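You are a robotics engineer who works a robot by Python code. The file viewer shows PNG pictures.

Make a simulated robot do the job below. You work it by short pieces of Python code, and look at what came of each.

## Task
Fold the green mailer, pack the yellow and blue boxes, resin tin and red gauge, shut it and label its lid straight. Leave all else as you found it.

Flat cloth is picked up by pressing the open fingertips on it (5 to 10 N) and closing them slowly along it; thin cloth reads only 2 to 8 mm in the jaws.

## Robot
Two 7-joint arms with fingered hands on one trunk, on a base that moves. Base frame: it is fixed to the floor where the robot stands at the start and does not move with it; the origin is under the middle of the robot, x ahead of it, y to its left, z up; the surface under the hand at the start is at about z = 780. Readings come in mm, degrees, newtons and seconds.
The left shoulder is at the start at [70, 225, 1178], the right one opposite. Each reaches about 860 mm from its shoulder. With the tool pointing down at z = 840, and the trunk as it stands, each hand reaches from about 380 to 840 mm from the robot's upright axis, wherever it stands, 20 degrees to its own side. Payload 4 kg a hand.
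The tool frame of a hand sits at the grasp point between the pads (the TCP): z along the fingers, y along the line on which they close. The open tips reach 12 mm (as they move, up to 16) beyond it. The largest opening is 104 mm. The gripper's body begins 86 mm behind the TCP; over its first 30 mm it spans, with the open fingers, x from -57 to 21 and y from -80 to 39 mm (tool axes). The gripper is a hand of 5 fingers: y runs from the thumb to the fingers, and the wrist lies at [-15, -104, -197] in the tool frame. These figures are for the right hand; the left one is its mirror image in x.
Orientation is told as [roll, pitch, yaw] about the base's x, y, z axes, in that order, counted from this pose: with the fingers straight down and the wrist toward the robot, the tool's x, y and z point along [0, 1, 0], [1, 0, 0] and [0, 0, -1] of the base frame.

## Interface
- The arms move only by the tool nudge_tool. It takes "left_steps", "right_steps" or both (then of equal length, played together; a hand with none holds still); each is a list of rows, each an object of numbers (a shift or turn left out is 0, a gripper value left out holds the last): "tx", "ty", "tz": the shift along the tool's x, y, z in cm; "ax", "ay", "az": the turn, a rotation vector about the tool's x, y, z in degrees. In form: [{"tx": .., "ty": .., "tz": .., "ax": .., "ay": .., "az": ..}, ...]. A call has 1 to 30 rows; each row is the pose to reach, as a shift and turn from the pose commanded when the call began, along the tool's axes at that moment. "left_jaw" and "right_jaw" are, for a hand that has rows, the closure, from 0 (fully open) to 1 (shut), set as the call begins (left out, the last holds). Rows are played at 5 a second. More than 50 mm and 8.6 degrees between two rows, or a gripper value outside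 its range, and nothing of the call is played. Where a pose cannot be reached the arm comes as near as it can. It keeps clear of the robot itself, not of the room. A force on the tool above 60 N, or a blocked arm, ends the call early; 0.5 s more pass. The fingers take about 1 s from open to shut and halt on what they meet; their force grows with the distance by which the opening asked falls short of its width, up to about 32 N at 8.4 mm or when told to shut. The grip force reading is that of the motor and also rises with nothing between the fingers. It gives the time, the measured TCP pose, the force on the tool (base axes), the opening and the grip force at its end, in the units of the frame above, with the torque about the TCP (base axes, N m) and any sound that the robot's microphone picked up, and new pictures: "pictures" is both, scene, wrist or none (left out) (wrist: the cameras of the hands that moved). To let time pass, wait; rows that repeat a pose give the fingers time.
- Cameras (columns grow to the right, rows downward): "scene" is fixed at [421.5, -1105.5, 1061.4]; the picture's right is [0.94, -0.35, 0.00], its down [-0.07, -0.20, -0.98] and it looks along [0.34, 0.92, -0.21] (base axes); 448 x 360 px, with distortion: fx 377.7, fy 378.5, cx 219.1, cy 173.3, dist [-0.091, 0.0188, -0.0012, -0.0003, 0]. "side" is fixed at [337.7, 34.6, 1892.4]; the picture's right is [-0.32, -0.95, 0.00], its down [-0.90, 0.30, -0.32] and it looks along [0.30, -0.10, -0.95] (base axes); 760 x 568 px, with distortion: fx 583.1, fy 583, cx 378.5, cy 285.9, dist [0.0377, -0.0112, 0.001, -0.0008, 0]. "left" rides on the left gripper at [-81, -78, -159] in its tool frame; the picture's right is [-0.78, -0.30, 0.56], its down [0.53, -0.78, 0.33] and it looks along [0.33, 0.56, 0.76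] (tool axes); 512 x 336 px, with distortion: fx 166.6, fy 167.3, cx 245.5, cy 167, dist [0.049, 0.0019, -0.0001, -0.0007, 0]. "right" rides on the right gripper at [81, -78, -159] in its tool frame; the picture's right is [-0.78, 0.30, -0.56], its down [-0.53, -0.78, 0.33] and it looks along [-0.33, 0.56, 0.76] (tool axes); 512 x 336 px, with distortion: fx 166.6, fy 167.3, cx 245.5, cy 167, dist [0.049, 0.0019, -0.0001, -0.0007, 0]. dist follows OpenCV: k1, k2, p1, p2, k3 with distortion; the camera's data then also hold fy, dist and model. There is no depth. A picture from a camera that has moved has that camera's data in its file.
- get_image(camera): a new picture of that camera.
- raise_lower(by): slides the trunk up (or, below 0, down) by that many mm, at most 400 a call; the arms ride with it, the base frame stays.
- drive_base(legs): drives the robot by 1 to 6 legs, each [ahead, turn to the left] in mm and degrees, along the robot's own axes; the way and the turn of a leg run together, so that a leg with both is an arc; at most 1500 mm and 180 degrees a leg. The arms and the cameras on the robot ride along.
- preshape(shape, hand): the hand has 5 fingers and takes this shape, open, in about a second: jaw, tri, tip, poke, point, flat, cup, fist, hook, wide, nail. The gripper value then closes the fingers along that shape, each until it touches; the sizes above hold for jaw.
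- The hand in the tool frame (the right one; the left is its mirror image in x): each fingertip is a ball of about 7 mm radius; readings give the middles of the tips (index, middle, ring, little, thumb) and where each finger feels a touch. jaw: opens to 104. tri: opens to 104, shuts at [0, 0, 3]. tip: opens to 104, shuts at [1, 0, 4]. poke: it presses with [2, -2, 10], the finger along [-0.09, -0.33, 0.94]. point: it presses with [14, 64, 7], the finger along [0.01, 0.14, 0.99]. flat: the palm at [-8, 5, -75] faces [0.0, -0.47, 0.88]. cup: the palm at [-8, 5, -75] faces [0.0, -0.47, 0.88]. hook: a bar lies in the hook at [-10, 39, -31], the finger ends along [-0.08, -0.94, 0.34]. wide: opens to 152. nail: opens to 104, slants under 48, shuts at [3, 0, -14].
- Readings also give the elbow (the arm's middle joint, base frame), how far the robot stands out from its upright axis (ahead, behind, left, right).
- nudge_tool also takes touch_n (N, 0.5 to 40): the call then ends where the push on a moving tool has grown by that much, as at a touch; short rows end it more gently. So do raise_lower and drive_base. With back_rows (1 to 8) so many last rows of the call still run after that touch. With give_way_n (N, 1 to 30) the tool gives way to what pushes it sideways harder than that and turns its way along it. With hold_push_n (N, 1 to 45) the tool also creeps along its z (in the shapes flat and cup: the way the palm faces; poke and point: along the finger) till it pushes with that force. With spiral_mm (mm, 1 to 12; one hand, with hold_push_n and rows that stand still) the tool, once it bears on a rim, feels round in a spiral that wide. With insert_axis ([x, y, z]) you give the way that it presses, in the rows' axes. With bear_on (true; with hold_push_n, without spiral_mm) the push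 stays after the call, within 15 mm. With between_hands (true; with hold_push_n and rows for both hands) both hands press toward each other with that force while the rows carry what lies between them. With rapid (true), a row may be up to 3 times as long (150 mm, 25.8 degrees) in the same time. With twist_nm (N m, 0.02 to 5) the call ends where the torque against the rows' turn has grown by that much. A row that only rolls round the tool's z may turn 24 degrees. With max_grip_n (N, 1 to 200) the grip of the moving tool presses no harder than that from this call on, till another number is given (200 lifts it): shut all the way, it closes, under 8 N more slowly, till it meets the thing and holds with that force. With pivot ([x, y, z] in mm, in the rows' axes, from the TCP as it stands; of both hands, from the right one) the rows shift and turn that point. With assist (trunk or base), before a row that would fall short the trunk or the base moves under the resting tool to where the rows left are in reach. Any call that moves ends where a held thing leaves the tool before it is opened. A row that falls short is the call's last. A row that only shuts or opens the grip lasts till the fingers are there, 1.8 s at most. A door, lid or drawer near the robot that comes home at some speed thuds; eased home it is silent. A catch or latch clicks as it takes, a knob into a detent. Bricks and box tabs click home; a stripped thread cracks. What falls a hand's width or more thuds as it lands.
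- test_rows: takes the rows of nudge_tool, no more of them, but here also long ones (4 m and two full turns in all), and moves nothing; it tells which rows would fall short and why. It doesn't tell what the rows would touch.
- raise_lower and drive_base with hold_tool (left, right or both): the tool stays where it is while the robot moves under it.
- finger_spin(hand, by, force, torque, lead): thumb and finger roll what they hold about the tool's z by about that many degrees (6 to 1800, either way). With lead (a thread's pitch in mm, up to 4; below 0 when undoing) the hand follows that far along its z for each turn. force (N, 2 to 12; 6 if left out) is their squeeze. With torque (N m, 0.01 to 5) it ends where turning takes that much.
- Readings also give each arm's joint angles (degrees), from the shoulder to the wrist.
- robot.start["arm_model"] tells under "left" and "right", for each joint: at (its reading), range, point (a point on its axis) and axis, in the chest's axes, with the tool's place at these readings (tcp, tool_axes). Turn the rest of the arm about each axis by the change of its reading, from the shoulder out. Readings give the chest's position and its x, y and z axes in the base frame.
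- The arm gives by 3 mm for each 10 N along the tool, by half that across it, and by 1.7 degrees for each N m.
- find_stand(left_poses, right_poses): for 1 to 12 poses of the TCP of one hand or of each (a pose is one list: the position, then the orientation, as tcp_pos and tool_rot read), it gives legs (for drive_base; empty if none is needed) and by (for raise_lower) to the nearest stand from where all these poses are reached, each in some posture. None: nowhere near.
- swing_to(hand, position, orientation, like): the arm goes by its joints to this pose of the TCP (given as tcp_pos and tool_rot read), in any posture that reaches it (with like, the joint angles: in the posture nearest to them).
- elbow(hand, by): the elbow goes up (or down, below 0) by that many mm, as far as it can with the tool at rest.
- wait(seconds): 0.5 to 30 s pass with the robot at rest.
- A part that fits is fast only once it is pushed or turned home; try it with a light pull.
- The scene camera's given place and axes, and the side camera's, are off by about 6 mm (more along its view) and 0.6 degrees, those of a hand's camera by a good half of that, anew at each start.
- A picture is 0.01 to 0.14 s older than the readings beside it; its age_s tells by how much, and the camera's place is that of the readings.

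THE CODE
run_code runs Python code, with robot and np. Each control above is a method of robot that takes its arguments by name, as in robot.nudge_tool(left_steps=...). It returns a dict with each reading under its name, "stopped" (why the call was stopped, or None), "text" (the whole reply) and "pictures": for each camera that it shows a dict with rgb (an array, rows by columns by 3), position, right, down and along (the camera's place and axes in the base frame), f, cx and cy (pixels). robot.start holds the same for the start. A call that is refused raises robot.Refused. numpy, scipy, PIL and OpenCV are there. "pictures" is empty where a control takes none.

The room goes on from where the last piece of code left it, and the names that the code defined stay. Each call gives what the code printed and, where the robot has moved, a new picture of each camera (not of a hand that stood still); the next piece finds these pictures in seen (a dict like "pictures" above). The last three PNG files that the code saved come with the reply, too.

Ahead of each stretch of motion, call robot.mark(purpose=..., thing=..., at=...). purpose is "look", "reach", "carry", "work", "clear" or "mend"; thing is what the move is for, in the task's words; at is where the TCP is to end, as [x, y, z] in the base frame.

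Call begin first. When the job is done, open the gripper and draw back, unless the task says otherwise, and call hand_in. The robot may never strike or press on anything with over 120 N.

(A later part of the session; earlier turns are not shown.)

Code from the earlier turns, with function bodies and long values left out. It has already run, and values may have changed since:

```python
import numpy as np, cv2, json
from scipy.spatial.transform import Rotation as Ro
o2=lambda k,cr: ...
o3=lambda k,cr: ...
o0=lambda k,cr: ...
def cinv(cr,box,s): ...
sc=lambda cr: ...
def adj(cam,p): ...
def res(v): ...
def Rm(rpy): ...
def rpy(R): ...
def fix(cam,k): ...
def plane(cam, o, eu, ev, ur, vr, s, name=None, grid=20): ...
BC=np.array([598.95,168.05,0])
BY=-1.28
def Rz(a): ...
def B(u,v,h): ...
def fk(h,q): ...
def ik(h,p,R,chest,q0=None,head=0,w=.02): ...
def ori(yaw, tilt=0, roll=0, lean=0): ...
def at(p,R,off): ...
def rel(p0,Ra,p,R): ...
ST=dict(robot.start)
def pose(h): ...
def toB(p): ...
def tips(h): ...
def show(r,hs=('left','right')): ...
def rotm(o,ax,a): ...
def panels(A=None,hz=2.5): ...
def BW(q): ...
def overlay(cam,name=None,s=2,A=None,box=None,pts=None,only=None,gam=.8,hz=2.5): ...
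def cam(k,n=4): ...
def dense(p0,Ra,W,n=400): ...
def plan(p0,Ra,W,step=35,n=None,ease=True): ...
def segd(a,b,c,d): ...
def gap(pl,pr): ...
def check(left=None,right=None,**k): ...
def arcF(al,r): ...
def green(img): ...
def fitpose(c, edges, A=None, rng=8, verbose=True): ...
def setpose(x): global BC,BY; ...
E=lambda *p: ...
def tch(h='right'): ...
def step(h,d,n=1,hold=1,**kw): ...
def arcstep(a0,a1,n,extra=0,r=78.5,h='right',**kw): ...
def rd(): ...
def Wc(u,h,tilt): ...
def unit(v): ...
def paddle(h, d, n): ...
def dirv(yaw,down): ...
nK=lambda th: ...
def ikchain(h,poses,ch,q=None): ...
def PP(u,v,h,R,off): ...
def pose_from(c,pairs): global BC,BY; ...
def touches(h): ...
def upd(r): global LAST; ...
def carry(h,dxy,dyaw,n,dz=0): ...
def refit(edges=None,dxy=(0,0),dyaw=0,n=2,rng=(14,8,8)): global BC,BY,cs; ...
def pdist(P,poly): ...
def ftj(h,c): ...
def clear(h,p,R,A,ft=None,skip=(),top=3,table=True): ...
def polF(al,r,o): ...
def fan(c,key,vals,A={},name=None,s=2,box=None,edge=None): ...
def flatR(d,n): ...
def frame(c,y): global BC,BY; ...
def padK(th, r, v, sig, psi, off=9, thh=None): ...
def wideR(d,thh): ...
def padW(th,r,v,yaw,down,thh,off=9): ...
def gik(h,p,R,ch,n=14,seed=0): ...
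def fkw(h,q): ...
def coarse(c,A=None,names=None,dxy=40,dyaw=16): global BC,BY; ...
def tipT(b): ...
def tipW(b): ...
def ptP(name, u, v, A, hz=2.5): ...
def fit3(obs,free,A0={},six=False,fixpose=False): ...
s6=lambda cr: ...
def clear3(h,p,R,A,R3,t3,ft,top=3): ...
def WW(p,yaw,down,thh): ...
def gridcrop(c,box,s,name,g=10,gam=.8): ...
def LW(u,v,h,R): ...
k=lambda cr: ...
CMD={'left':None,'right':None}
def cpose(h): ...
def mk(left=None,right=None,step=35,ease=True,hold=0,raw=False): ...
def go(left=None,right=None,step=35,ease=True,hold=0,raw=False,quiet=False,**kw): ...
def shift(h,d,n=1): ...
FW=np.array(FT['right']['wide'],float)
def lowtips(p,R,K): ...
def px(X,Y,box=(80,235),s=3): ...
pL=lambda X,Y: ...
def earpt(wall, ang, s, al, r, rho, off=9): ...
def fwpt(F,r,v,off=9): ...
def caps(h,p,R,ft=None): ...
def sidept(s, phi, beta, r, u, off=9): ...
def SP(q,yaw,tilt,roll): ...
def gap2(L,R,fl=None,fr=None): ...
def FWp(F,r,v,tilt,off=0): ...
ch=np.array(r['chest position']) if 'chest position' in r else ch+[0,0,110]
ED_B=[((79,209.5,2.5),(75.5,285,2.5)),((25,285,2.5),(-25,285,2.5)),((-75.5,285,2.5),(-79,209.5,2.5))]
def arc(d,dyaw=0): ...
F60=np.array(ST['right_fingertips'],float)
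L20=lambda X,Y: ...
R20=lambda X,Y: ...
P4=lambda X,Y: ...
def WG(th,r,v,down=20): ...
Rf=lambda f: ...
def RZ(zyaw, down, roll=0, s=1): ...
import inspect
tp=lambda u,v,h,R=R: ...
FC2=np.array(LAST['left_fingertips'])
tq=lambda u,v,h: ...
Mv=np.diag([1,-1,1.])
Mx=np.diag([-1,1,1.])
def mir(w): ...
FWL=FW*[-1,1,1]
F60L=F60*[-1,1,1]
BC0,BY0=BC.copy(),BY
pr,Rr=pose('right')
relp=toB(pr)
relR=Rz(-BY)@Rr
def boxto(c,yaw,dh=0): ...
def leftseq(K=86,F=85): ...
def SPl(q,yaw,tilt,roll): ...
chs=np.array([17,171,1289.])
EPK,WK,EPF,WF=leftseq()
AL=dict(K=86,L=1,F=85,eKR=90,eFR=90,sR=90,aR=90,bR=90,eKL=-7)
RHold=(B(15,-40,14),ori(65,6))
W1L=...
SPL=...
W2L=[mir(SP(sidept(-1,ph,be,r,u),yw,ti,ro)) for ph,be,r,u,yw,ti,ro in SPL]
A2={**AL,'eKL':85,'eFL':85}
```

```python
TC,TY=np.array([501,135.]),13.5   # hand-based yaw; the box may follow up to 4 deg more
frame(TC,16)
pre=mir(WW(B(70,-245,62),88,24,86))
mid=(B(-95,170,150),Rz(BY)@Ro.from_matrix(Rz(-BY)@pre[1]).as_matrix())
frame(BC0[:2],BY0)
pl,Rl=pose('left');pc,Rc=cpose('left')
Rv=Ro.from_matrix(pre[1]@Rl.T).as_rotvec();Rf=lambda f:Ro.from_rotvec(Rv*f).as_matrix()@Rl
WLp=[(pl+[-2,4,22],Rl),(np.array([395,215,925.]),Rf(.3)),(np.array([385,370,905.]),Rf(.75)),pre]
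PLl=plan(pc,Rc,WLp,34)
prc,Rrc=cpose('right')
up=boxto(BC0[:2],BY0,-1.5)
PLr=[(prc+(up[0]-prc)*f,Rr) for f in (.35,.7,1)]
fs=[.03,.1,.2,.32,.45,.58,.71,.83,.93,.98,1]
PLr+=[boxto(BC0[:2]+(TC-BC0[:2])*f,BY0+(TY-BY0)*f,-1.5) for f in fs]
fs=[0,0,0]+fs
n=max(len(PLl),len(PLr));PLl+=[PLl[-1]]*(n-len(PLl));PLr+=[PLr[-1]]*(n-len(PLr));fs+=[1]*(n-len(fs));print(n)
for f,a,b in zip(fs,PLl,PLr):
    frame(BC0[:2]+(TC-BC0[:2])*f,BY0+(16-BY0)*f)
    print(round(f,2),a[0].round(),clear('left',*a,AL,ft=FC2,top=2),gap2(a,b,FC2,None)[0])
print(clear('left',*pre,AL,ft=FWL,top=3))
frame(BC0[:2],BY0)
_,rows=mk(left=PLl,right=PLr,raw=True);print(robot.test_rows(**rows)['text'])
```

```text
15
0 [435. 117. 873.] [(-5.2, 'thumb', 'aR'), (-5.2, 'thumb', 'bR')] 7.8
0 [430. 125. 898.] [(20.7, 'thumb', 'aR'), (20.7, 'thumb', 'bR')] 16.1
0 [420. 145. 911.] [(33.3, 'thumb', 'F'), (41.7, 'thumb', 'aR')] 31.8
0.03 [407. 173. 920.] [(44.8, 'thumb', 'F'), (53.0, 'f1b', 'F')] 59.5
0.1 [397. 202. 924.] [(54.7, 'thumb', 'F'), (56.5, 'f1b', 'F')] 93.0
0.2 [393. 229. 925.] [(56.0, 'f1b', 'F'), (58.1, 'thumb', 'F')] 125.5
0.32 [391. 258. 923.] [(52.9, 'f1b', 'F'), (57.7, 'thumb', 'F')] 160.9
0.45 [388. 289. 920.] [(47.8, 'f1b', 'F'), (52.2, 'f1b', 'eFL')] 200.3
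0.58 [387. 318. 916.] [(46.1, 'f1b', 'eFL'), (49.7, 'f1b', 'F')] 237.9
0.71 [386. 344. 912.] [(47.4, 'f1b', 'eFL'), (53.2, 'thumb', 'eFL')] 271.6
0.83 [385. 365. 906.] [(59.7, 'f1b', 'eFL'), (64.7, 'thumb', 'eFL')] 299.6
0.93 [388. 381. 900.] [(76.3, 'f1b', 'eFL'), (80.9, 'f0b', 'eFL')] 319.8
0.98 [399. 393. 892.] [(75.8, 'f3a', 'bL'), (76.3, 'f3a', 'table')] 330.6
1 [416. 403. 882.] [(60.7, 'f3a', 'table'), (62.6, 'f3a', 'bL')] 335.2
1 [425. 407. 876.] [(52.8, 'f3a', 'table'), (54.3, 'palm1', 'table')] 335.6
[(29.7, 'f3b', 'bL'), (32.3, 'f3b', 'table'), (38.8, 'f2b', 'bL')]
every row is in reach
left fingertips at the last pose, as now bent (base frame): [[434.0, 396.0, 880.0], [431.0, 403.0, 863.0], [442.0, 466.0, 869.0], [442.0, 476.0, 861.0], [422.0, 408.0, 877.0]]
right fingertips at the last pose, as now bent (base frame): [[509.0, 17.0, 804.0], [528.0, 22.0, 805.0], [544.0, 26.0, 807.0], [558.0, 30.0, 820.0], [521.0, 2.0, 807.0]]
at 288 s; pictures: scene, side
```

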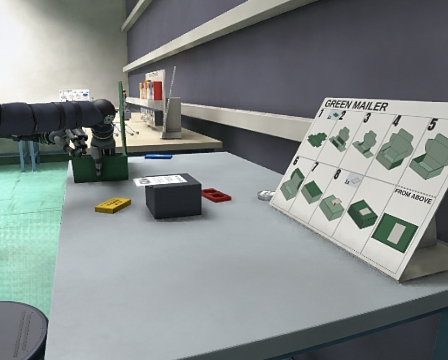

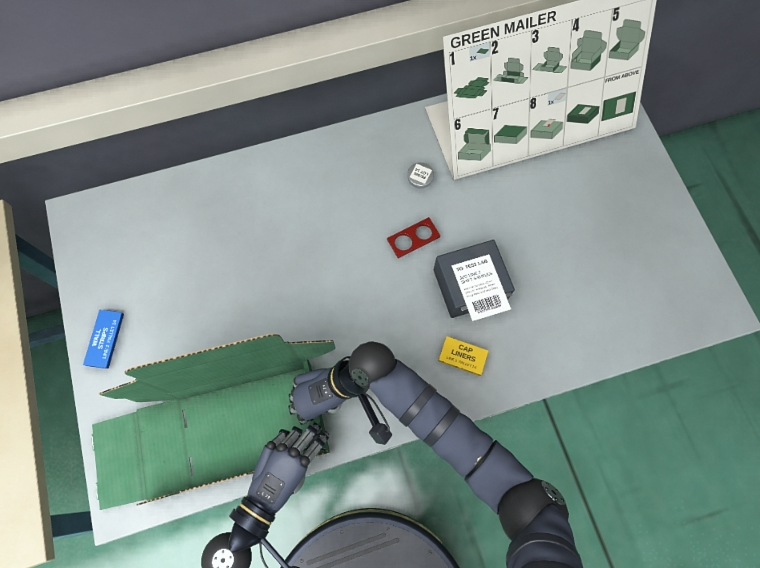

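```python
up=boxto(BC0[:2],BY0,0.5)
PLr=[(prc+(up[0]-prc)*f,Rr) for f in (.35,.7,1)]+[boxto(BC0[:2]+(TC-BC0[:2])*f,BY0+(TY-BY0)*f,0.5) for f in fs[3:]]
robot.mark(purpose='carry',thing='green mailer',at=PLr[-1][0].round().tolist())
r=go(left=PLl,right=PLr,raw=True)
print(touches('right'))
frame(TC,14.5);cs=cam('side');cr=cam('right');cl=cam('left')
overlay(cs,'a.png',3,AL,box=(130,260,480,568),only=['base','bL','sL','F','K'])
```

```text
left off aim [ 2.6 -0.1 -0.2] 
right off aim [-1.  -0.7  0.2] 
t 291.7 stopped: None
  > right_touch: [[5.7, 10.0, 4.0], [-10.3, 8.1, 3.7], [-26.2, 4.9, -1.0], -, [1.0, 1.5, 0.1]]
  > left joints allow a turn about the tool's z of: [60.0, -140.0]
  > right joints allow a turn about the tool's z of: [140.0, -100.0]
  > stops so far: 1, the hardest at 62 N
  left tcpB [-93.3 167.4  95.9] rot [-74.5, 18.9, -24.0] F [0.3, 0.2, -0.6] w 5.9 g 0.0 q [5, 40, -11, 76, 110, -77, -3] elb [126, 602, 1035]
     indexB [-83.9 157.6 100.3] thumbB [-104.3  168.5   97.9]
  right tcpB [  32.3 -224.4   26.7] rot [-1.1, -1.5, 108.0] F [0.2, 0.4, -1.1] w 10.6 g 31.7 q [33, 25, -35, 66, 76, -85, -93] elb [271, -181, 1041]
     indexB [  23.7 -212.3   23.3] thumbB [  31.2 -229.1   28.1]
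[(0, [23.3, -217.2, 22.9]), (1, [38.8, -212.9, 23.4]), (2, [54.7, -209.9, 28.3]), (4, [30.8, -223.4, 26.6])]
at 292 s; pictures: scene, right, left, side, a.png
```

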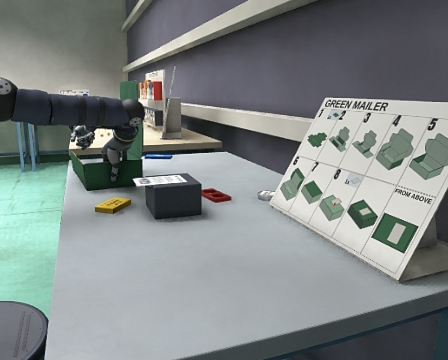

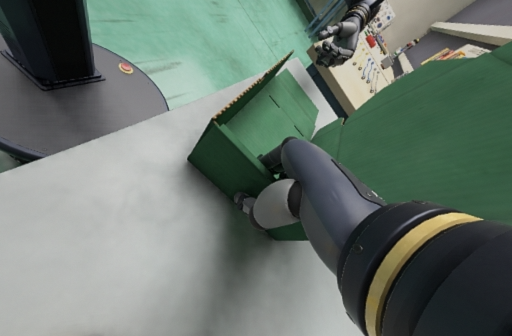

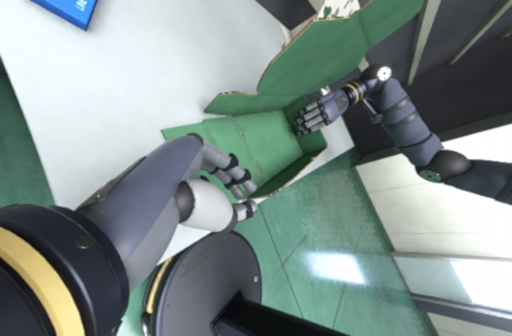

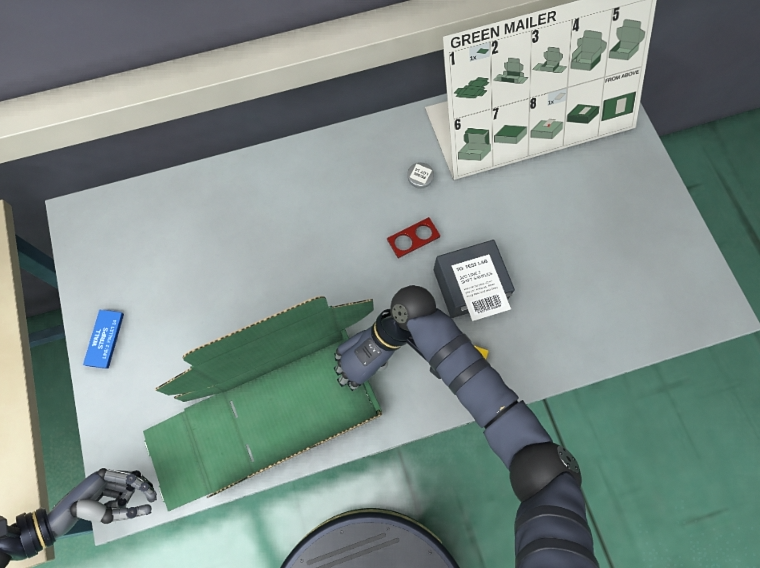

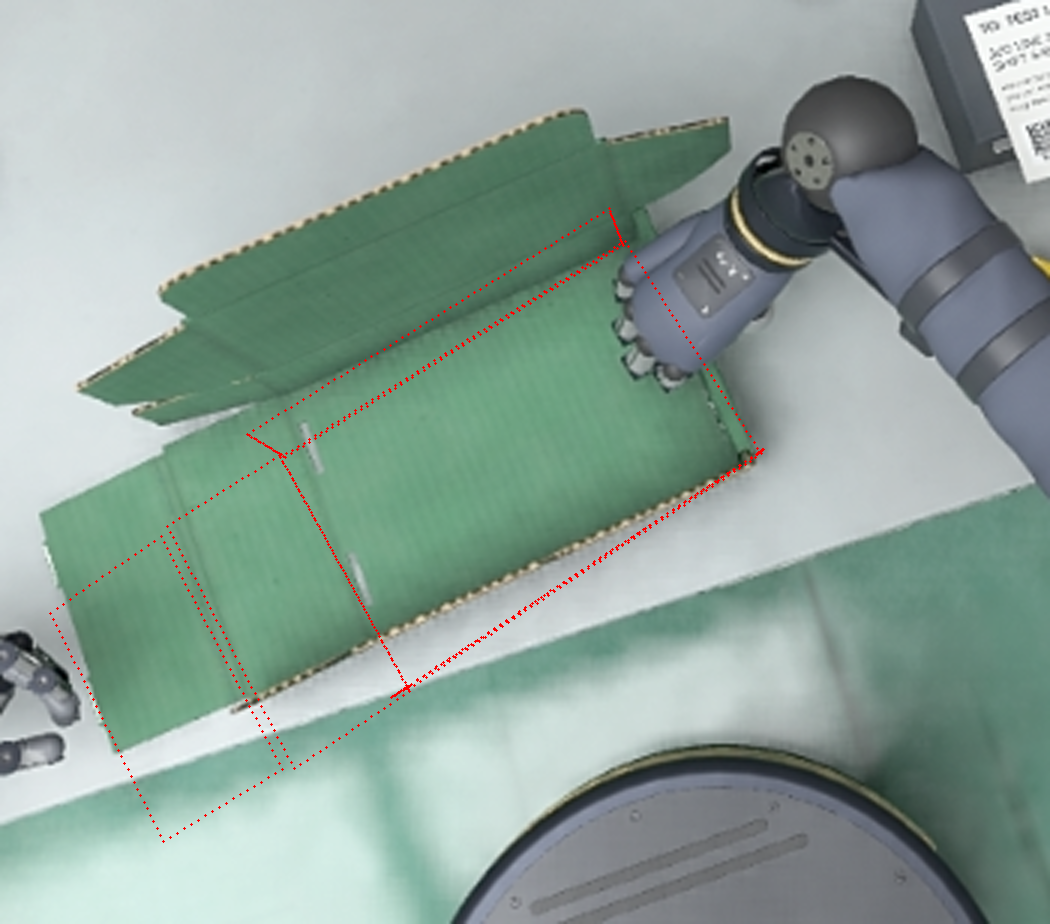

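```python
frame((524,140),6)
refit(ED_B,n=4,rng=(16,10,8,8))
print(touches('right'),toB(pose('right')[0]))
for K,F in((84,84),):
    overlay(cs,'a.png',3,{**AL,'K':K,'F':F},box=(130,260,480,568))
    overlay(cl,'b.png',3,{**AL,'K':K,'F':F},box=(130,0,450,230))
```

```text
du,dv [0.51 0.08] dyaw 0.11 n 27 rms 0.18
du,dv [0.04 0.  ] dyaw 0.01 n 27 rms 0.18
pose [517.  134.1   0. ] 5.96 table edge u -109.5 -134.2
[(0, [-15.7, -119.0, 22.9]), (1, [0.3, -117.6, 23.4]), (2, [16.4, -117.5, 28.3]), (4, [-9.4, -126.5, 26.6])] [  -8.14313863 -127.74561241   26.7       ]
at 292 s; pictures: a.png, b.png
```

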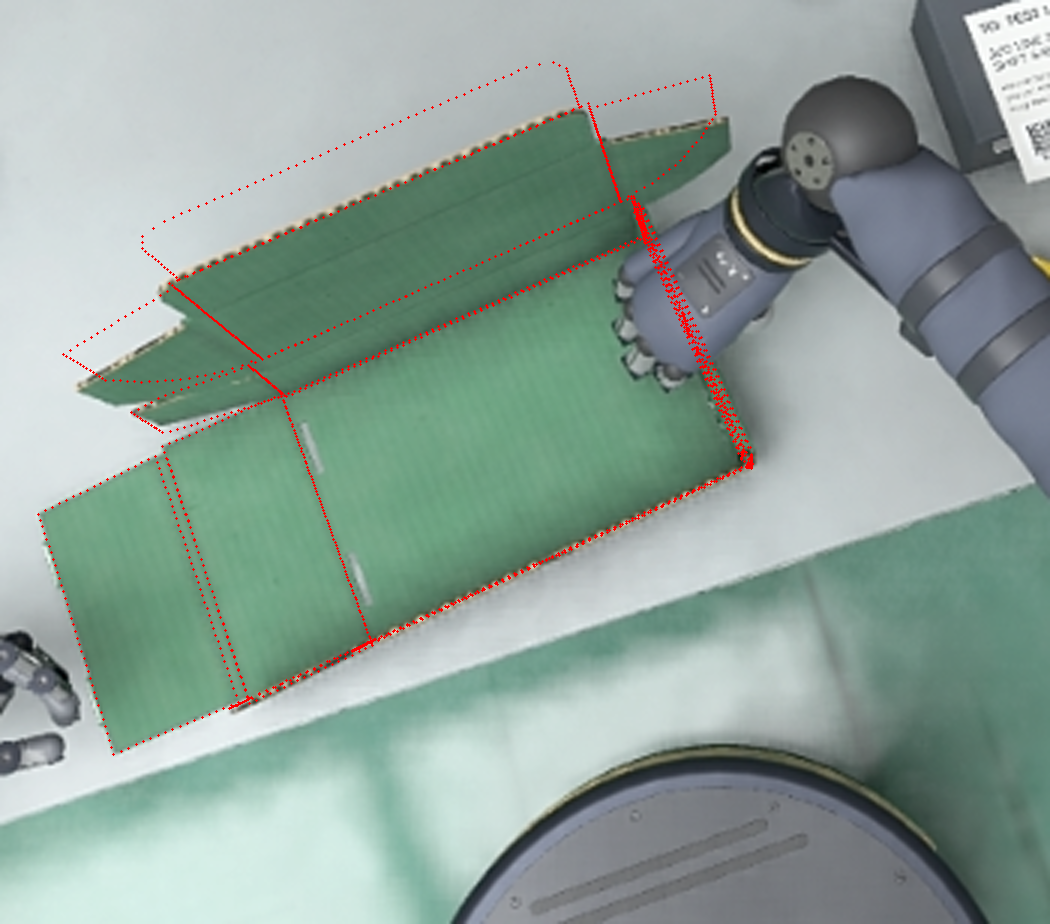

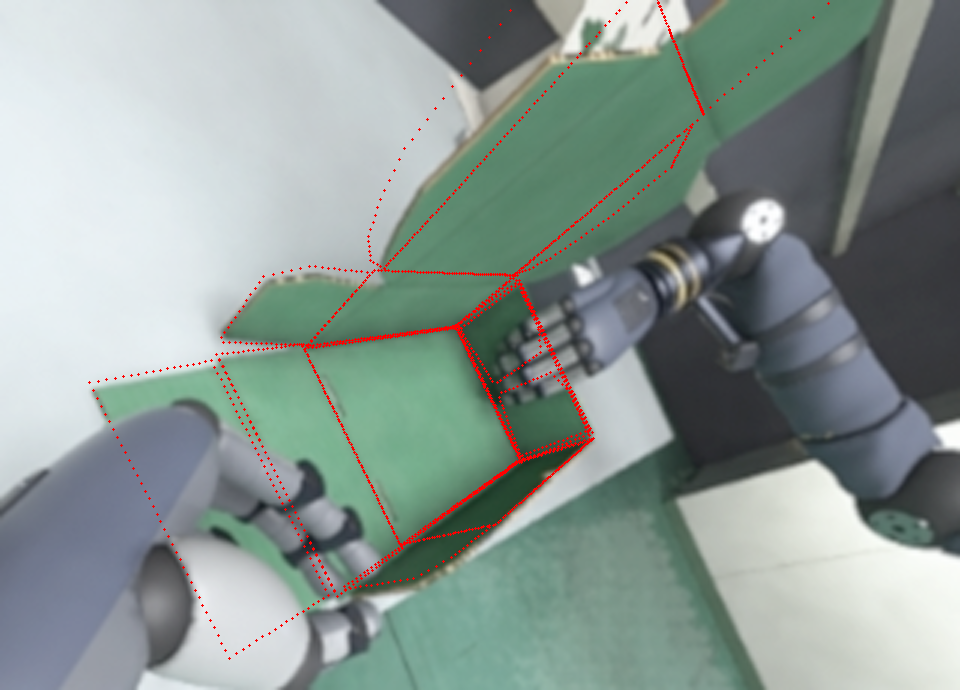

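```python
AL.update(K=87,L=3,F=85)
BC1,BY1=BC.copy(),BY;piv=B(-8,-123,0)
def swing(th): frame((piv+Rz(th)@np.array([8,123,0.]))[:2],th)
r=upd(robot.preshape(shape='wide',hand='left'));CMD['left']=None;print(ST['left_fingertips'])
W=[mir(WW(B(108,-232,54),88,24,86)),mir(WW(B(112,-186,47),88,24,86)),mir(WW(B(*earpt('K',87,-1,-9,46,58)),88,23,86))]
for w in W: print(toB(w[0]+w[1]@FWL[1]).round(),clear('left',*w,AL,ft=FWL,top=3))
PL=plan(*cpose('left'),W,28)
for w in PL: print(toB(w[0]+w[1]@FWL[1]).round(),clear('left',*w,AL,ft=FWL,top=2))
for th in (8,10.5,13,14.8,15.5):
    swing(th);PL.append(mir(WW(B(*earpt('K',87,-1,-7,46,58)),88,23,86)))
frame(BC1[:2],BY1)
_,rows=mk(left=PL,raw=True);print(robot.test_rows(**rows)['text'].split('\n')[0],len(PL))
```

```text
[[-6.1, 79.3, -11.9], [10.7, 78.5, -10.2], [29.2, 77.0, -12.9], [45.8, 69.9, -31.0], [1.3, -81.7, -13.3]]
[108. 232.  54.] [(22.5, 'f0b', 'eKL'), (24.3, 'f3b', 'table'), (26.5, 'f1b', 'eKL')]
[112. 186.  47.] [(8.3, 'f2b', 'eKL'), (11.4, 'f1b', 'eKL'), (11.5, 'f0b', 'eKL')]
[101. 179.  46.] [(-1.4, 'f2b', 'eKL'), (1.7, 'f0b', 'eKL'), (1.7, 'f1b', 'eKL')]
[ 26. 253.  61.] [(28.9, 'f3b', 'bL'), (31.3, 'f3b', 'table')]
[ 52. 247.  60.] [(27.9, 'f3b', 'bL'), (30.5, 'f3b', 'table')]
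[ 77. 242.  59.] [(26.5, 'f3b', 'bL'), (28.9, 'f3b', 'table')]
[102. 235.  56.] [(23.3, 'f0b', 'eKL'), (25.9, 'f3b', 'table')]
[112. 213.  51.] [(12.0, 'f0b', 'eKL'), (14.4, 'f1b', 'eKL')]
[112. 187.  47.] [(8.2, 'f2b', 'eKL'), (11.4, 'f1b', 'eKL')]
[101. 179.  46.] [(-1.4, 'f2b', 'eKL'), (1.7, 'f0b', 'eKL')]
every row is in reach 12
at 293 s; pictures: scene, left, side
```

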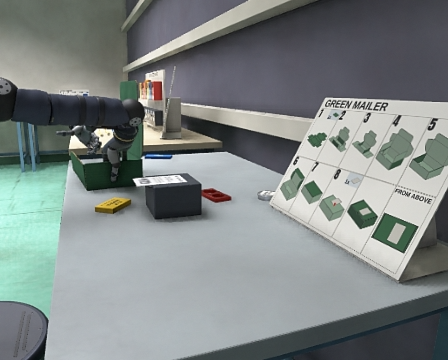

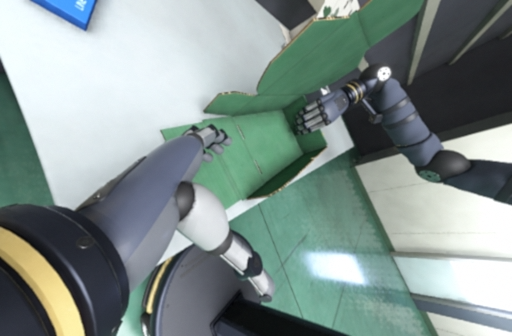

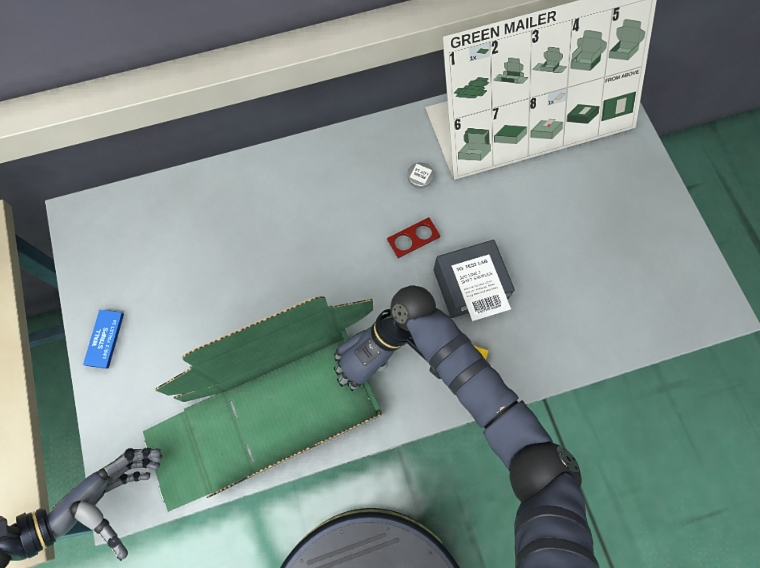

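```python
robot.mark(purpose='work',thing='green mailer left back ear',at=PL[-1][0].round().tolist())
r=go(left=PL,raw=True)
swing(15);refit(ED_B,n=4,rng=(16,10,8,8))
print(touches('right'),touches('left'),B(-62,254,0))
overlay(cs,'a.png',3,AL,box=(130,260,480,568),only=['base','bL','sL','F','K','eKL','eFL']);
```

```text
left off aim [-0.7  0.2 -0.4] 
t 295.7 stopped: None
  > left_touch: [-, [11.2, 78.5, -8.8], -, -, -]
  > right_touch: [[4.1, 10.0, 4.4], [-10.4, 8.5, 2.9], [-27.3, 5.9, 0.1], [-41.5, 4.8, -12.8], [0.4, -0.3, -0.5]]
  > left joints allow a turn about the tool's z of: [50.0, -130.0]
  > stops so far: 1, the hardest at 62 N
  left tcpB [-26.9 219.8  79.4] rot [-75.4, 17.8, -24.6] F [1.3, -0.5, 0.2] w 152.1 g 0.1 q [13, 32, -17, 69, 105, -75, -3] elb [169, 562, 1013]
     indexB [ 48.9 189.6  63.5] thumbB [-87.5 272.4 108.5]
du,dv [7.27 0.92] dyaw 2.04 n 18 rms 0.94
du,dv [0.6  0.32] dyaw 0.21 n 18 rms 0.98
pose [524.3 137.2   0. ] 15.34 table edge u -92.0 -148.8
[(0, [-41.1, -115.6, 22.6]), (1, [-26.6, -116.4, 24.3]), (2, [-9.6, -118.2, 27.5]), (3, [4.3, -119.0, 40.7]), (4, [-37.0, -125.8, 27.3])] [(1, [64.0, 182.6, 47.2])] [397.32842412 365.72581105 780.        ]
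at 296 s; pictures: scene, left, side, a.png
```

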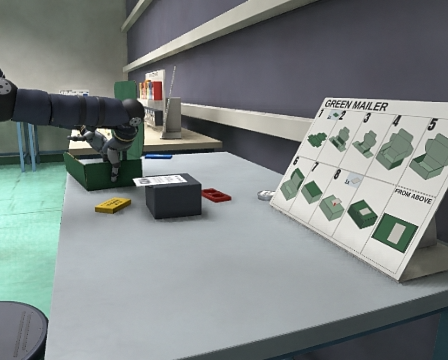

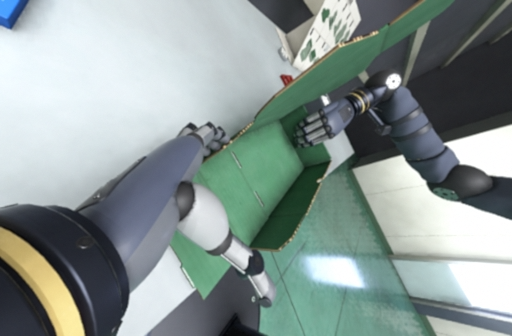

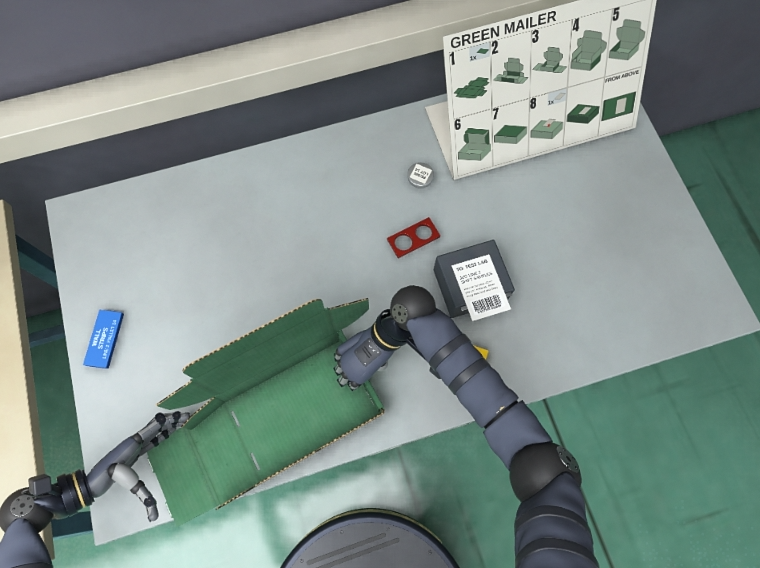

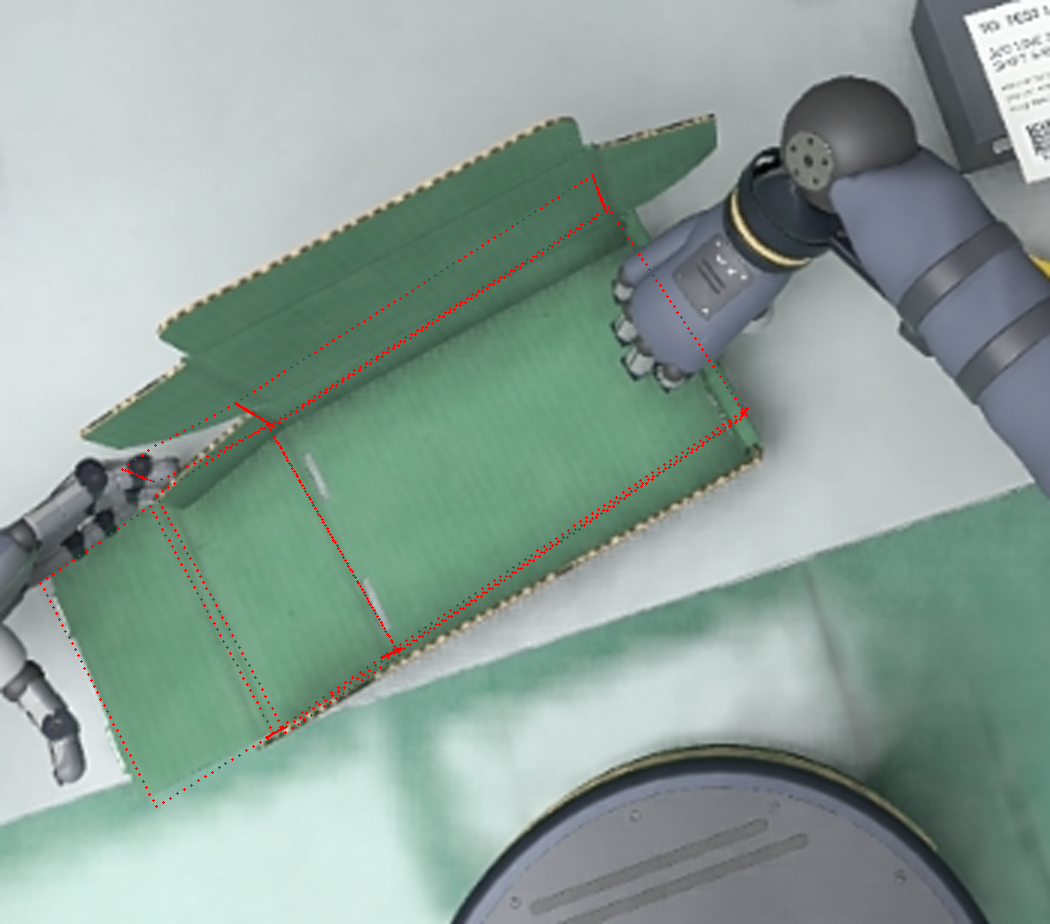

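```python
swing(11)
ED_C=[((25,285,2.5),(-25,285,2.5)),((-75.5,285,2.5),(-79,209.5,2.5))]
P3=lambda X,Y:px(X,Y,(130,260),3)
obs=[(cs,'base',43.5,119.5,P3(316,476)),(cs,'base',-43.5,119.5,P3(377,602)),(cs,'bL',-75.5,285,P3(140,803))]
try:
    x,_=fit3(obs,[],AL)
except Exception as e: print(e)
print(piv+Rz(x[2])@np.array([8,123,0.]))
```

```text
xy yaw z pitch roll [509.6 133.8  10.9   0.   -0.    0. ] {} res [0.2 0.6 0.6]
[506.39145335 133.22155917 780.        ]
at 296 s; pictures: none, as the robot has not moved
```

```python
frame((509.6,133.8),10.9)
pl,Rl=pose('left');pr,Rr=pose('right');CMD['left']=CMD['right']=None
fs=(.15,.5,.85,1)
robot.mark(purpose='carry',thing='green mailer',at=(pr+[-24,0,0]).round().tolist())
r=go(left=[(pl+np.array([-27,0,0])*f,Rl) for f in fs],right=[(pr+np.array([-24,0,0])*f,Rr) for f in fs],raw=True)
frame((485,133.8),11.2);refit(ED_C,n=4,rng=(8,8,8))
print(touches('right'),touches('left'),B(-62,254,0))
overlay(cs,'a.png',3,{**AL,'eKL':14},box=(130,260,480,568),only=['base','bL','sL','F','K','eKL','eFL'])
FRc=np.array([[6,8,4],[-11,8,4],[-27,8,0],[-42,10,-12],[0,-9,3.]])
for u,v,yw,ti in((0,-42,75,6),(-5,-42,80,8),(0,-45,70,8)):
    print(clear('right',B(u,v,12),ori(yw,ti),AL,ft=FRc,top=3,skip=('base',),table=False))
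```

```text
left off aim [ 2.3  2.  -1.3] 
right off aim [-0.  -0.7  1.5] 
t 296.9 stopped: None
  > left_touch: [-, [11.1, 78.2, -7.5], -, -, -]
  > right_touch: [[5.8, 10.5, 3.9], [-10.8, 7.8, 3.2], [-27.2, 6.9, -0.5], [-42.0, 5.6, -12.7], [0.2, -0.1, 0.7]]
  > left joints allow a turn about the tool's z of: [60.0, -140.0]
  > right joints allow a turn about the tool's z of: [140.0, -110.0]
  > stops so far: 1, the hardest at 62 N
  left tcpB [-24.4 226.8  78.1] rot [-75.2, 17.8, -24.6] F [-0.2, 0.8, -0.5] w 151.9 g 0.0 q [8, 33, -15, 74, 106, -73, -2] elb [146, 571, 1015]
     indexB [ 48.5 190.2  62.2] thumbB [-80.2 284.4 107.2]
  right tcpB [ -35.4 -123.5   28.3] rot [-1.4, -1.4, 108.0] F [-0.8, -1.4, 0.0] w 10.1 g 31.6 q [29, 27, -35, 74, 76, -85, -90] elb [248, -198, 1035]
     indexB [ -41.5 -110.2   24.6] thumbB [ -35.5 -128.    28.7]
du,dv [ 0.   -0.73] dyaw -0.13 n 9 rms 0.07
du,dv [ 0.   -0.02] dyaw 0.02 n 9 rms 0.07
du,dv [ 0. -0.] dyaw -0.01 n 9 rms 0.06
pose [485.1 133.1   0. ] 11.09 table edge u -64.5 -106.9
[(0, [-18.6, -117.6, 24.5]), (1, [-1.8, -118.3, 25.6]), (2, [14.5, -117.3, 29.6]), (3, [29.1, -117.2, 42.2]), (4, [-11.8, -127.5, 27.6])] [(1, [64.7, 189.2, 45.8])] [375.46056693 370.3990975  780.        ]
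[(20.8, 'f3a', 'K'), (22.3, 'palm1', 'L'), (22.8, 'f3b', 'K')]
[(20.5, 'thumb0', 'bR'), (24.0, 'thumb0', 'eFR'), (24.5, 'thumb0', 'aR')]
[(19.7, 'f3a', 'K'), (20.5, 'thumb0', 'bR'), (21.7, 'f3b', 'K')]
at 297 s; pictures: scene, right, left, side, a.png
```

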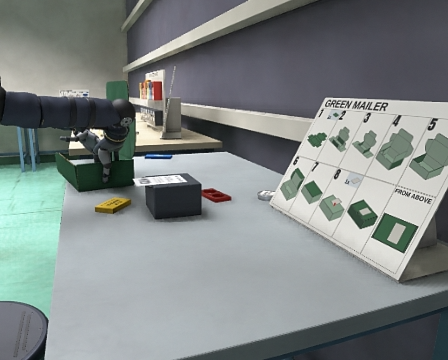

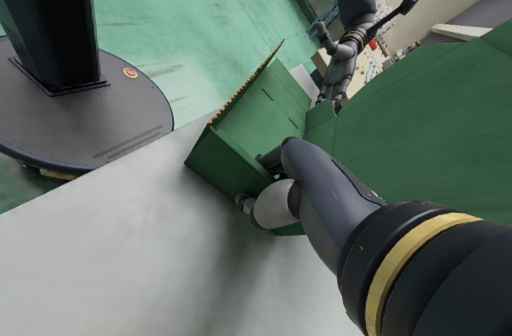

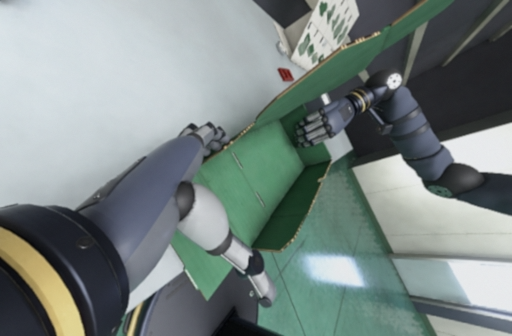

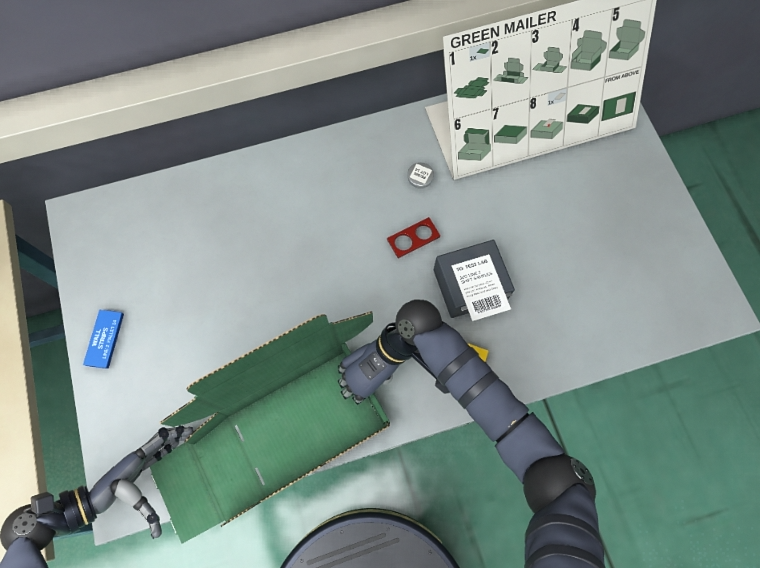

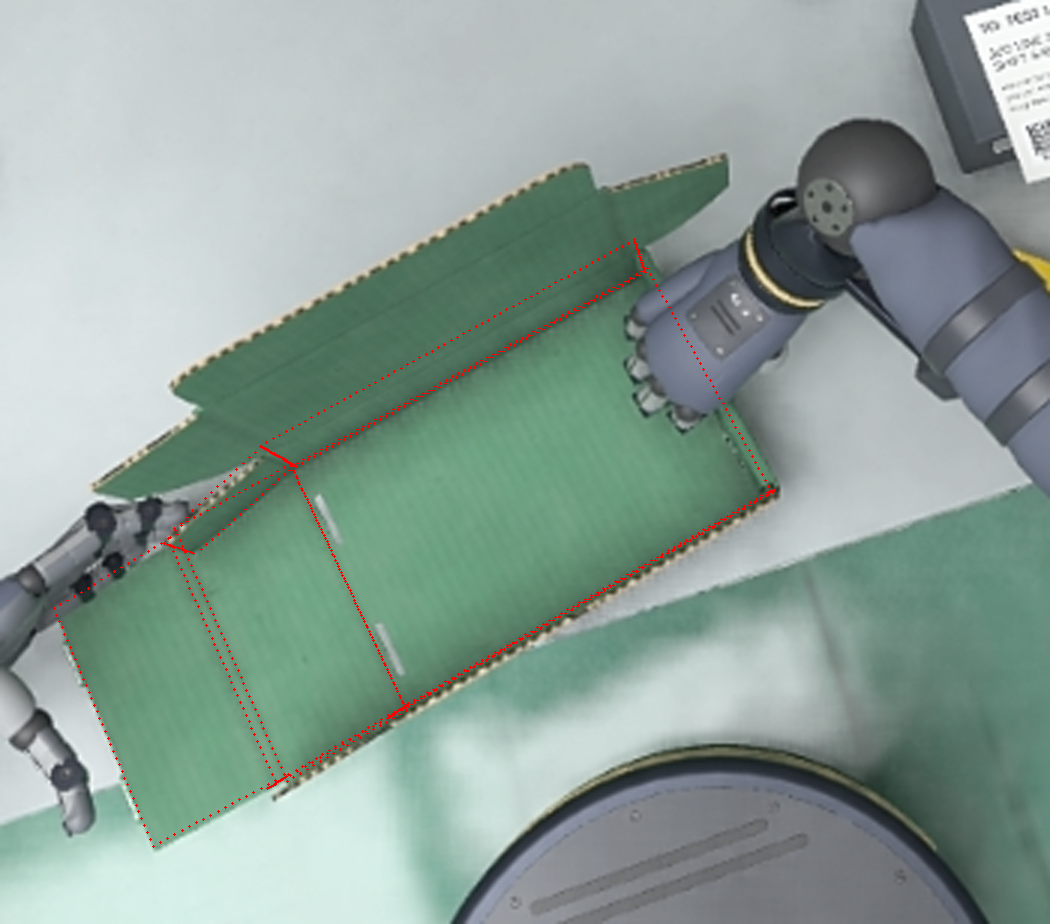

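```python
robot.mark(purpose='reach',thing='green mailer floor',at=B(0,-42,14).round().tolist())
r=upd(robot.nudge_tool(right_steps=[{}],right_jaw=0.68));CMD['right']=None;show(r,('right',))
pr,Rr=pose('right')
r=go(right=[(pr+[0,0,45],Rr),(B(-8,-118,102),ori(90,3)),(B(-4,-75,104),ori(82,6))],step=36,quiet=True)
cs=cam('side');cl=cam('left')
overlay(cs,'a.png',3,{**AL,'eKL':14},box=(130,260,480,568),only=['base','bL','sL','F','K','eKL','eFL'])
overlay(cl,'b.png',4,AL,box=(200,60,400,230),only=[]);
```

```text
t 298.5 stopped: None
  > right joints allow a turn about the tool's z of: [140.0, -110.0]
  > stops so far: 1, the hardest at 62 N
  right tcpB [ -11.7 -127.2   28.2] rot [-1.2, -1.2, 108.1] F [0.0, 0.4, 0.3] w 48.6 g 0.1 q [29, 27, -35, 74, 76, -85, -90] elb [251, -197, 1038]
     indexB [-21.  -97.3  24.4] thumbB [  -7.4 -159.5   24.5]
at 301 s; pictures: scene, right, side, a.png, b.png
```

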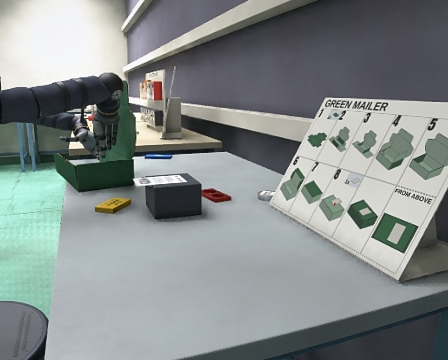

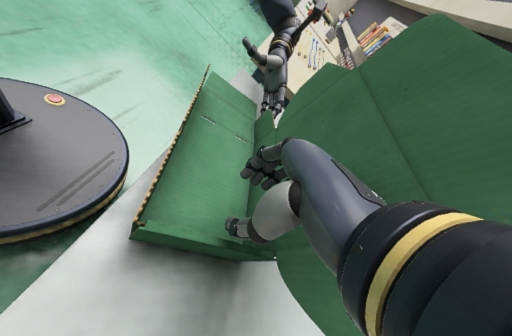

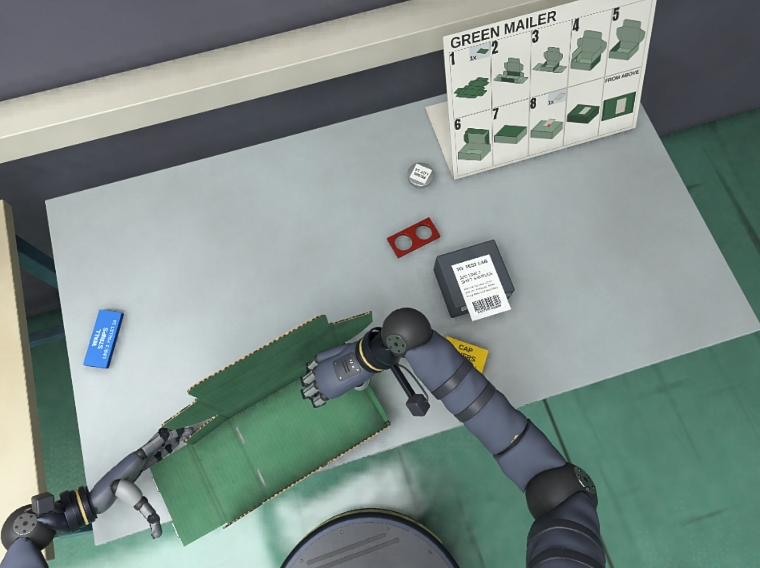

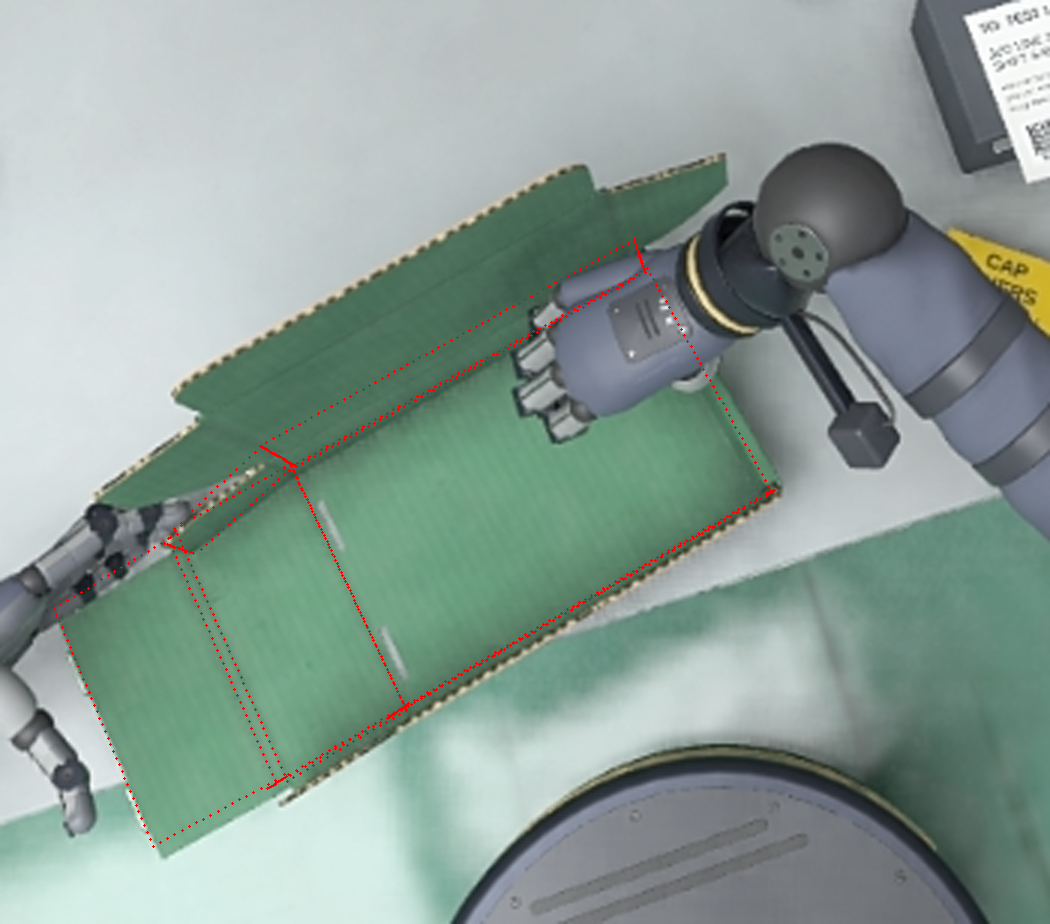

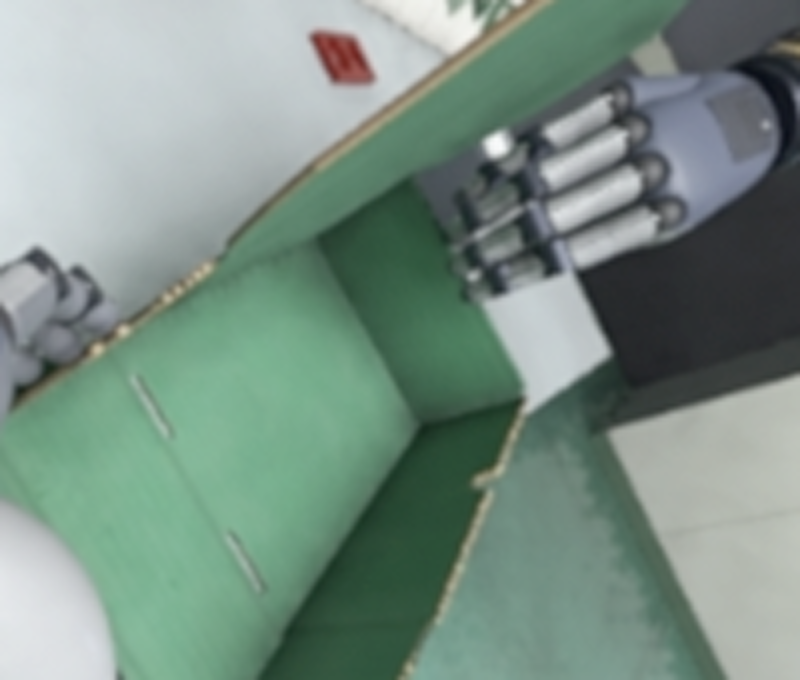

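```python
frame((482.5,133.0),11.7)
RH=ori(76,8)
PLr=[(B(-1,-56,98),ori(79,7)),(B(2,-45,78),RH),(B(3,-42,52),RH),(B(3,-42,30),RH),(B(3,-42,18),RH),(B(3,-42,11),RH),(B(3,-42,5),RH),(B(3,-42,1),RH)]
r=go(right=PLr,raw=True,right_jaw=0.97)
print(touches('right'))
ED_C=[((25,285,2.5),(-25,285,2.5)),((-75.5,285,2.5),(-79,209.5,2.5))]
cs=cam('side');overlay(cs,'a.png',3,{**AL,'eKL':14},box=(130,260,480,568),only=['base','bL','sL','F','K','eKL','eFL']);
```

```text
right off aim [-1.2  1.1 11.9] CMD kept
t 302.6 stopped: None
  > left_touch: [-, [11.1, 78.6, -9.1], -, -, -]
  > right_touch: [[8.5, 7.5, 7.9], -, -, -, [3.6, -0.3, 7.1]]
  > right joints allow a turn about the tool's z of: [90.0, -130.0]
  > stops so far: 1, the hardest at 62 N
  right tcpB [  2.1 -40.7  12.9] rot [-0.2, -8.9, 87.9] F [-1.8, -2.3, 20.1] w 4.8 g 5.0 q [22, 21, -32, 78, 72, -69, -73] elb [219, -159, 1004]
     indexB [ -1.7 -31.6  10.6] thumbB [  1.8 -41.6  13.1]
[(0, [-4.1, -30.3, 6.2]), (4, [-1.2, -39.0, 5.8])]
at 303 s; pictures: scene, right, side, a.png
```

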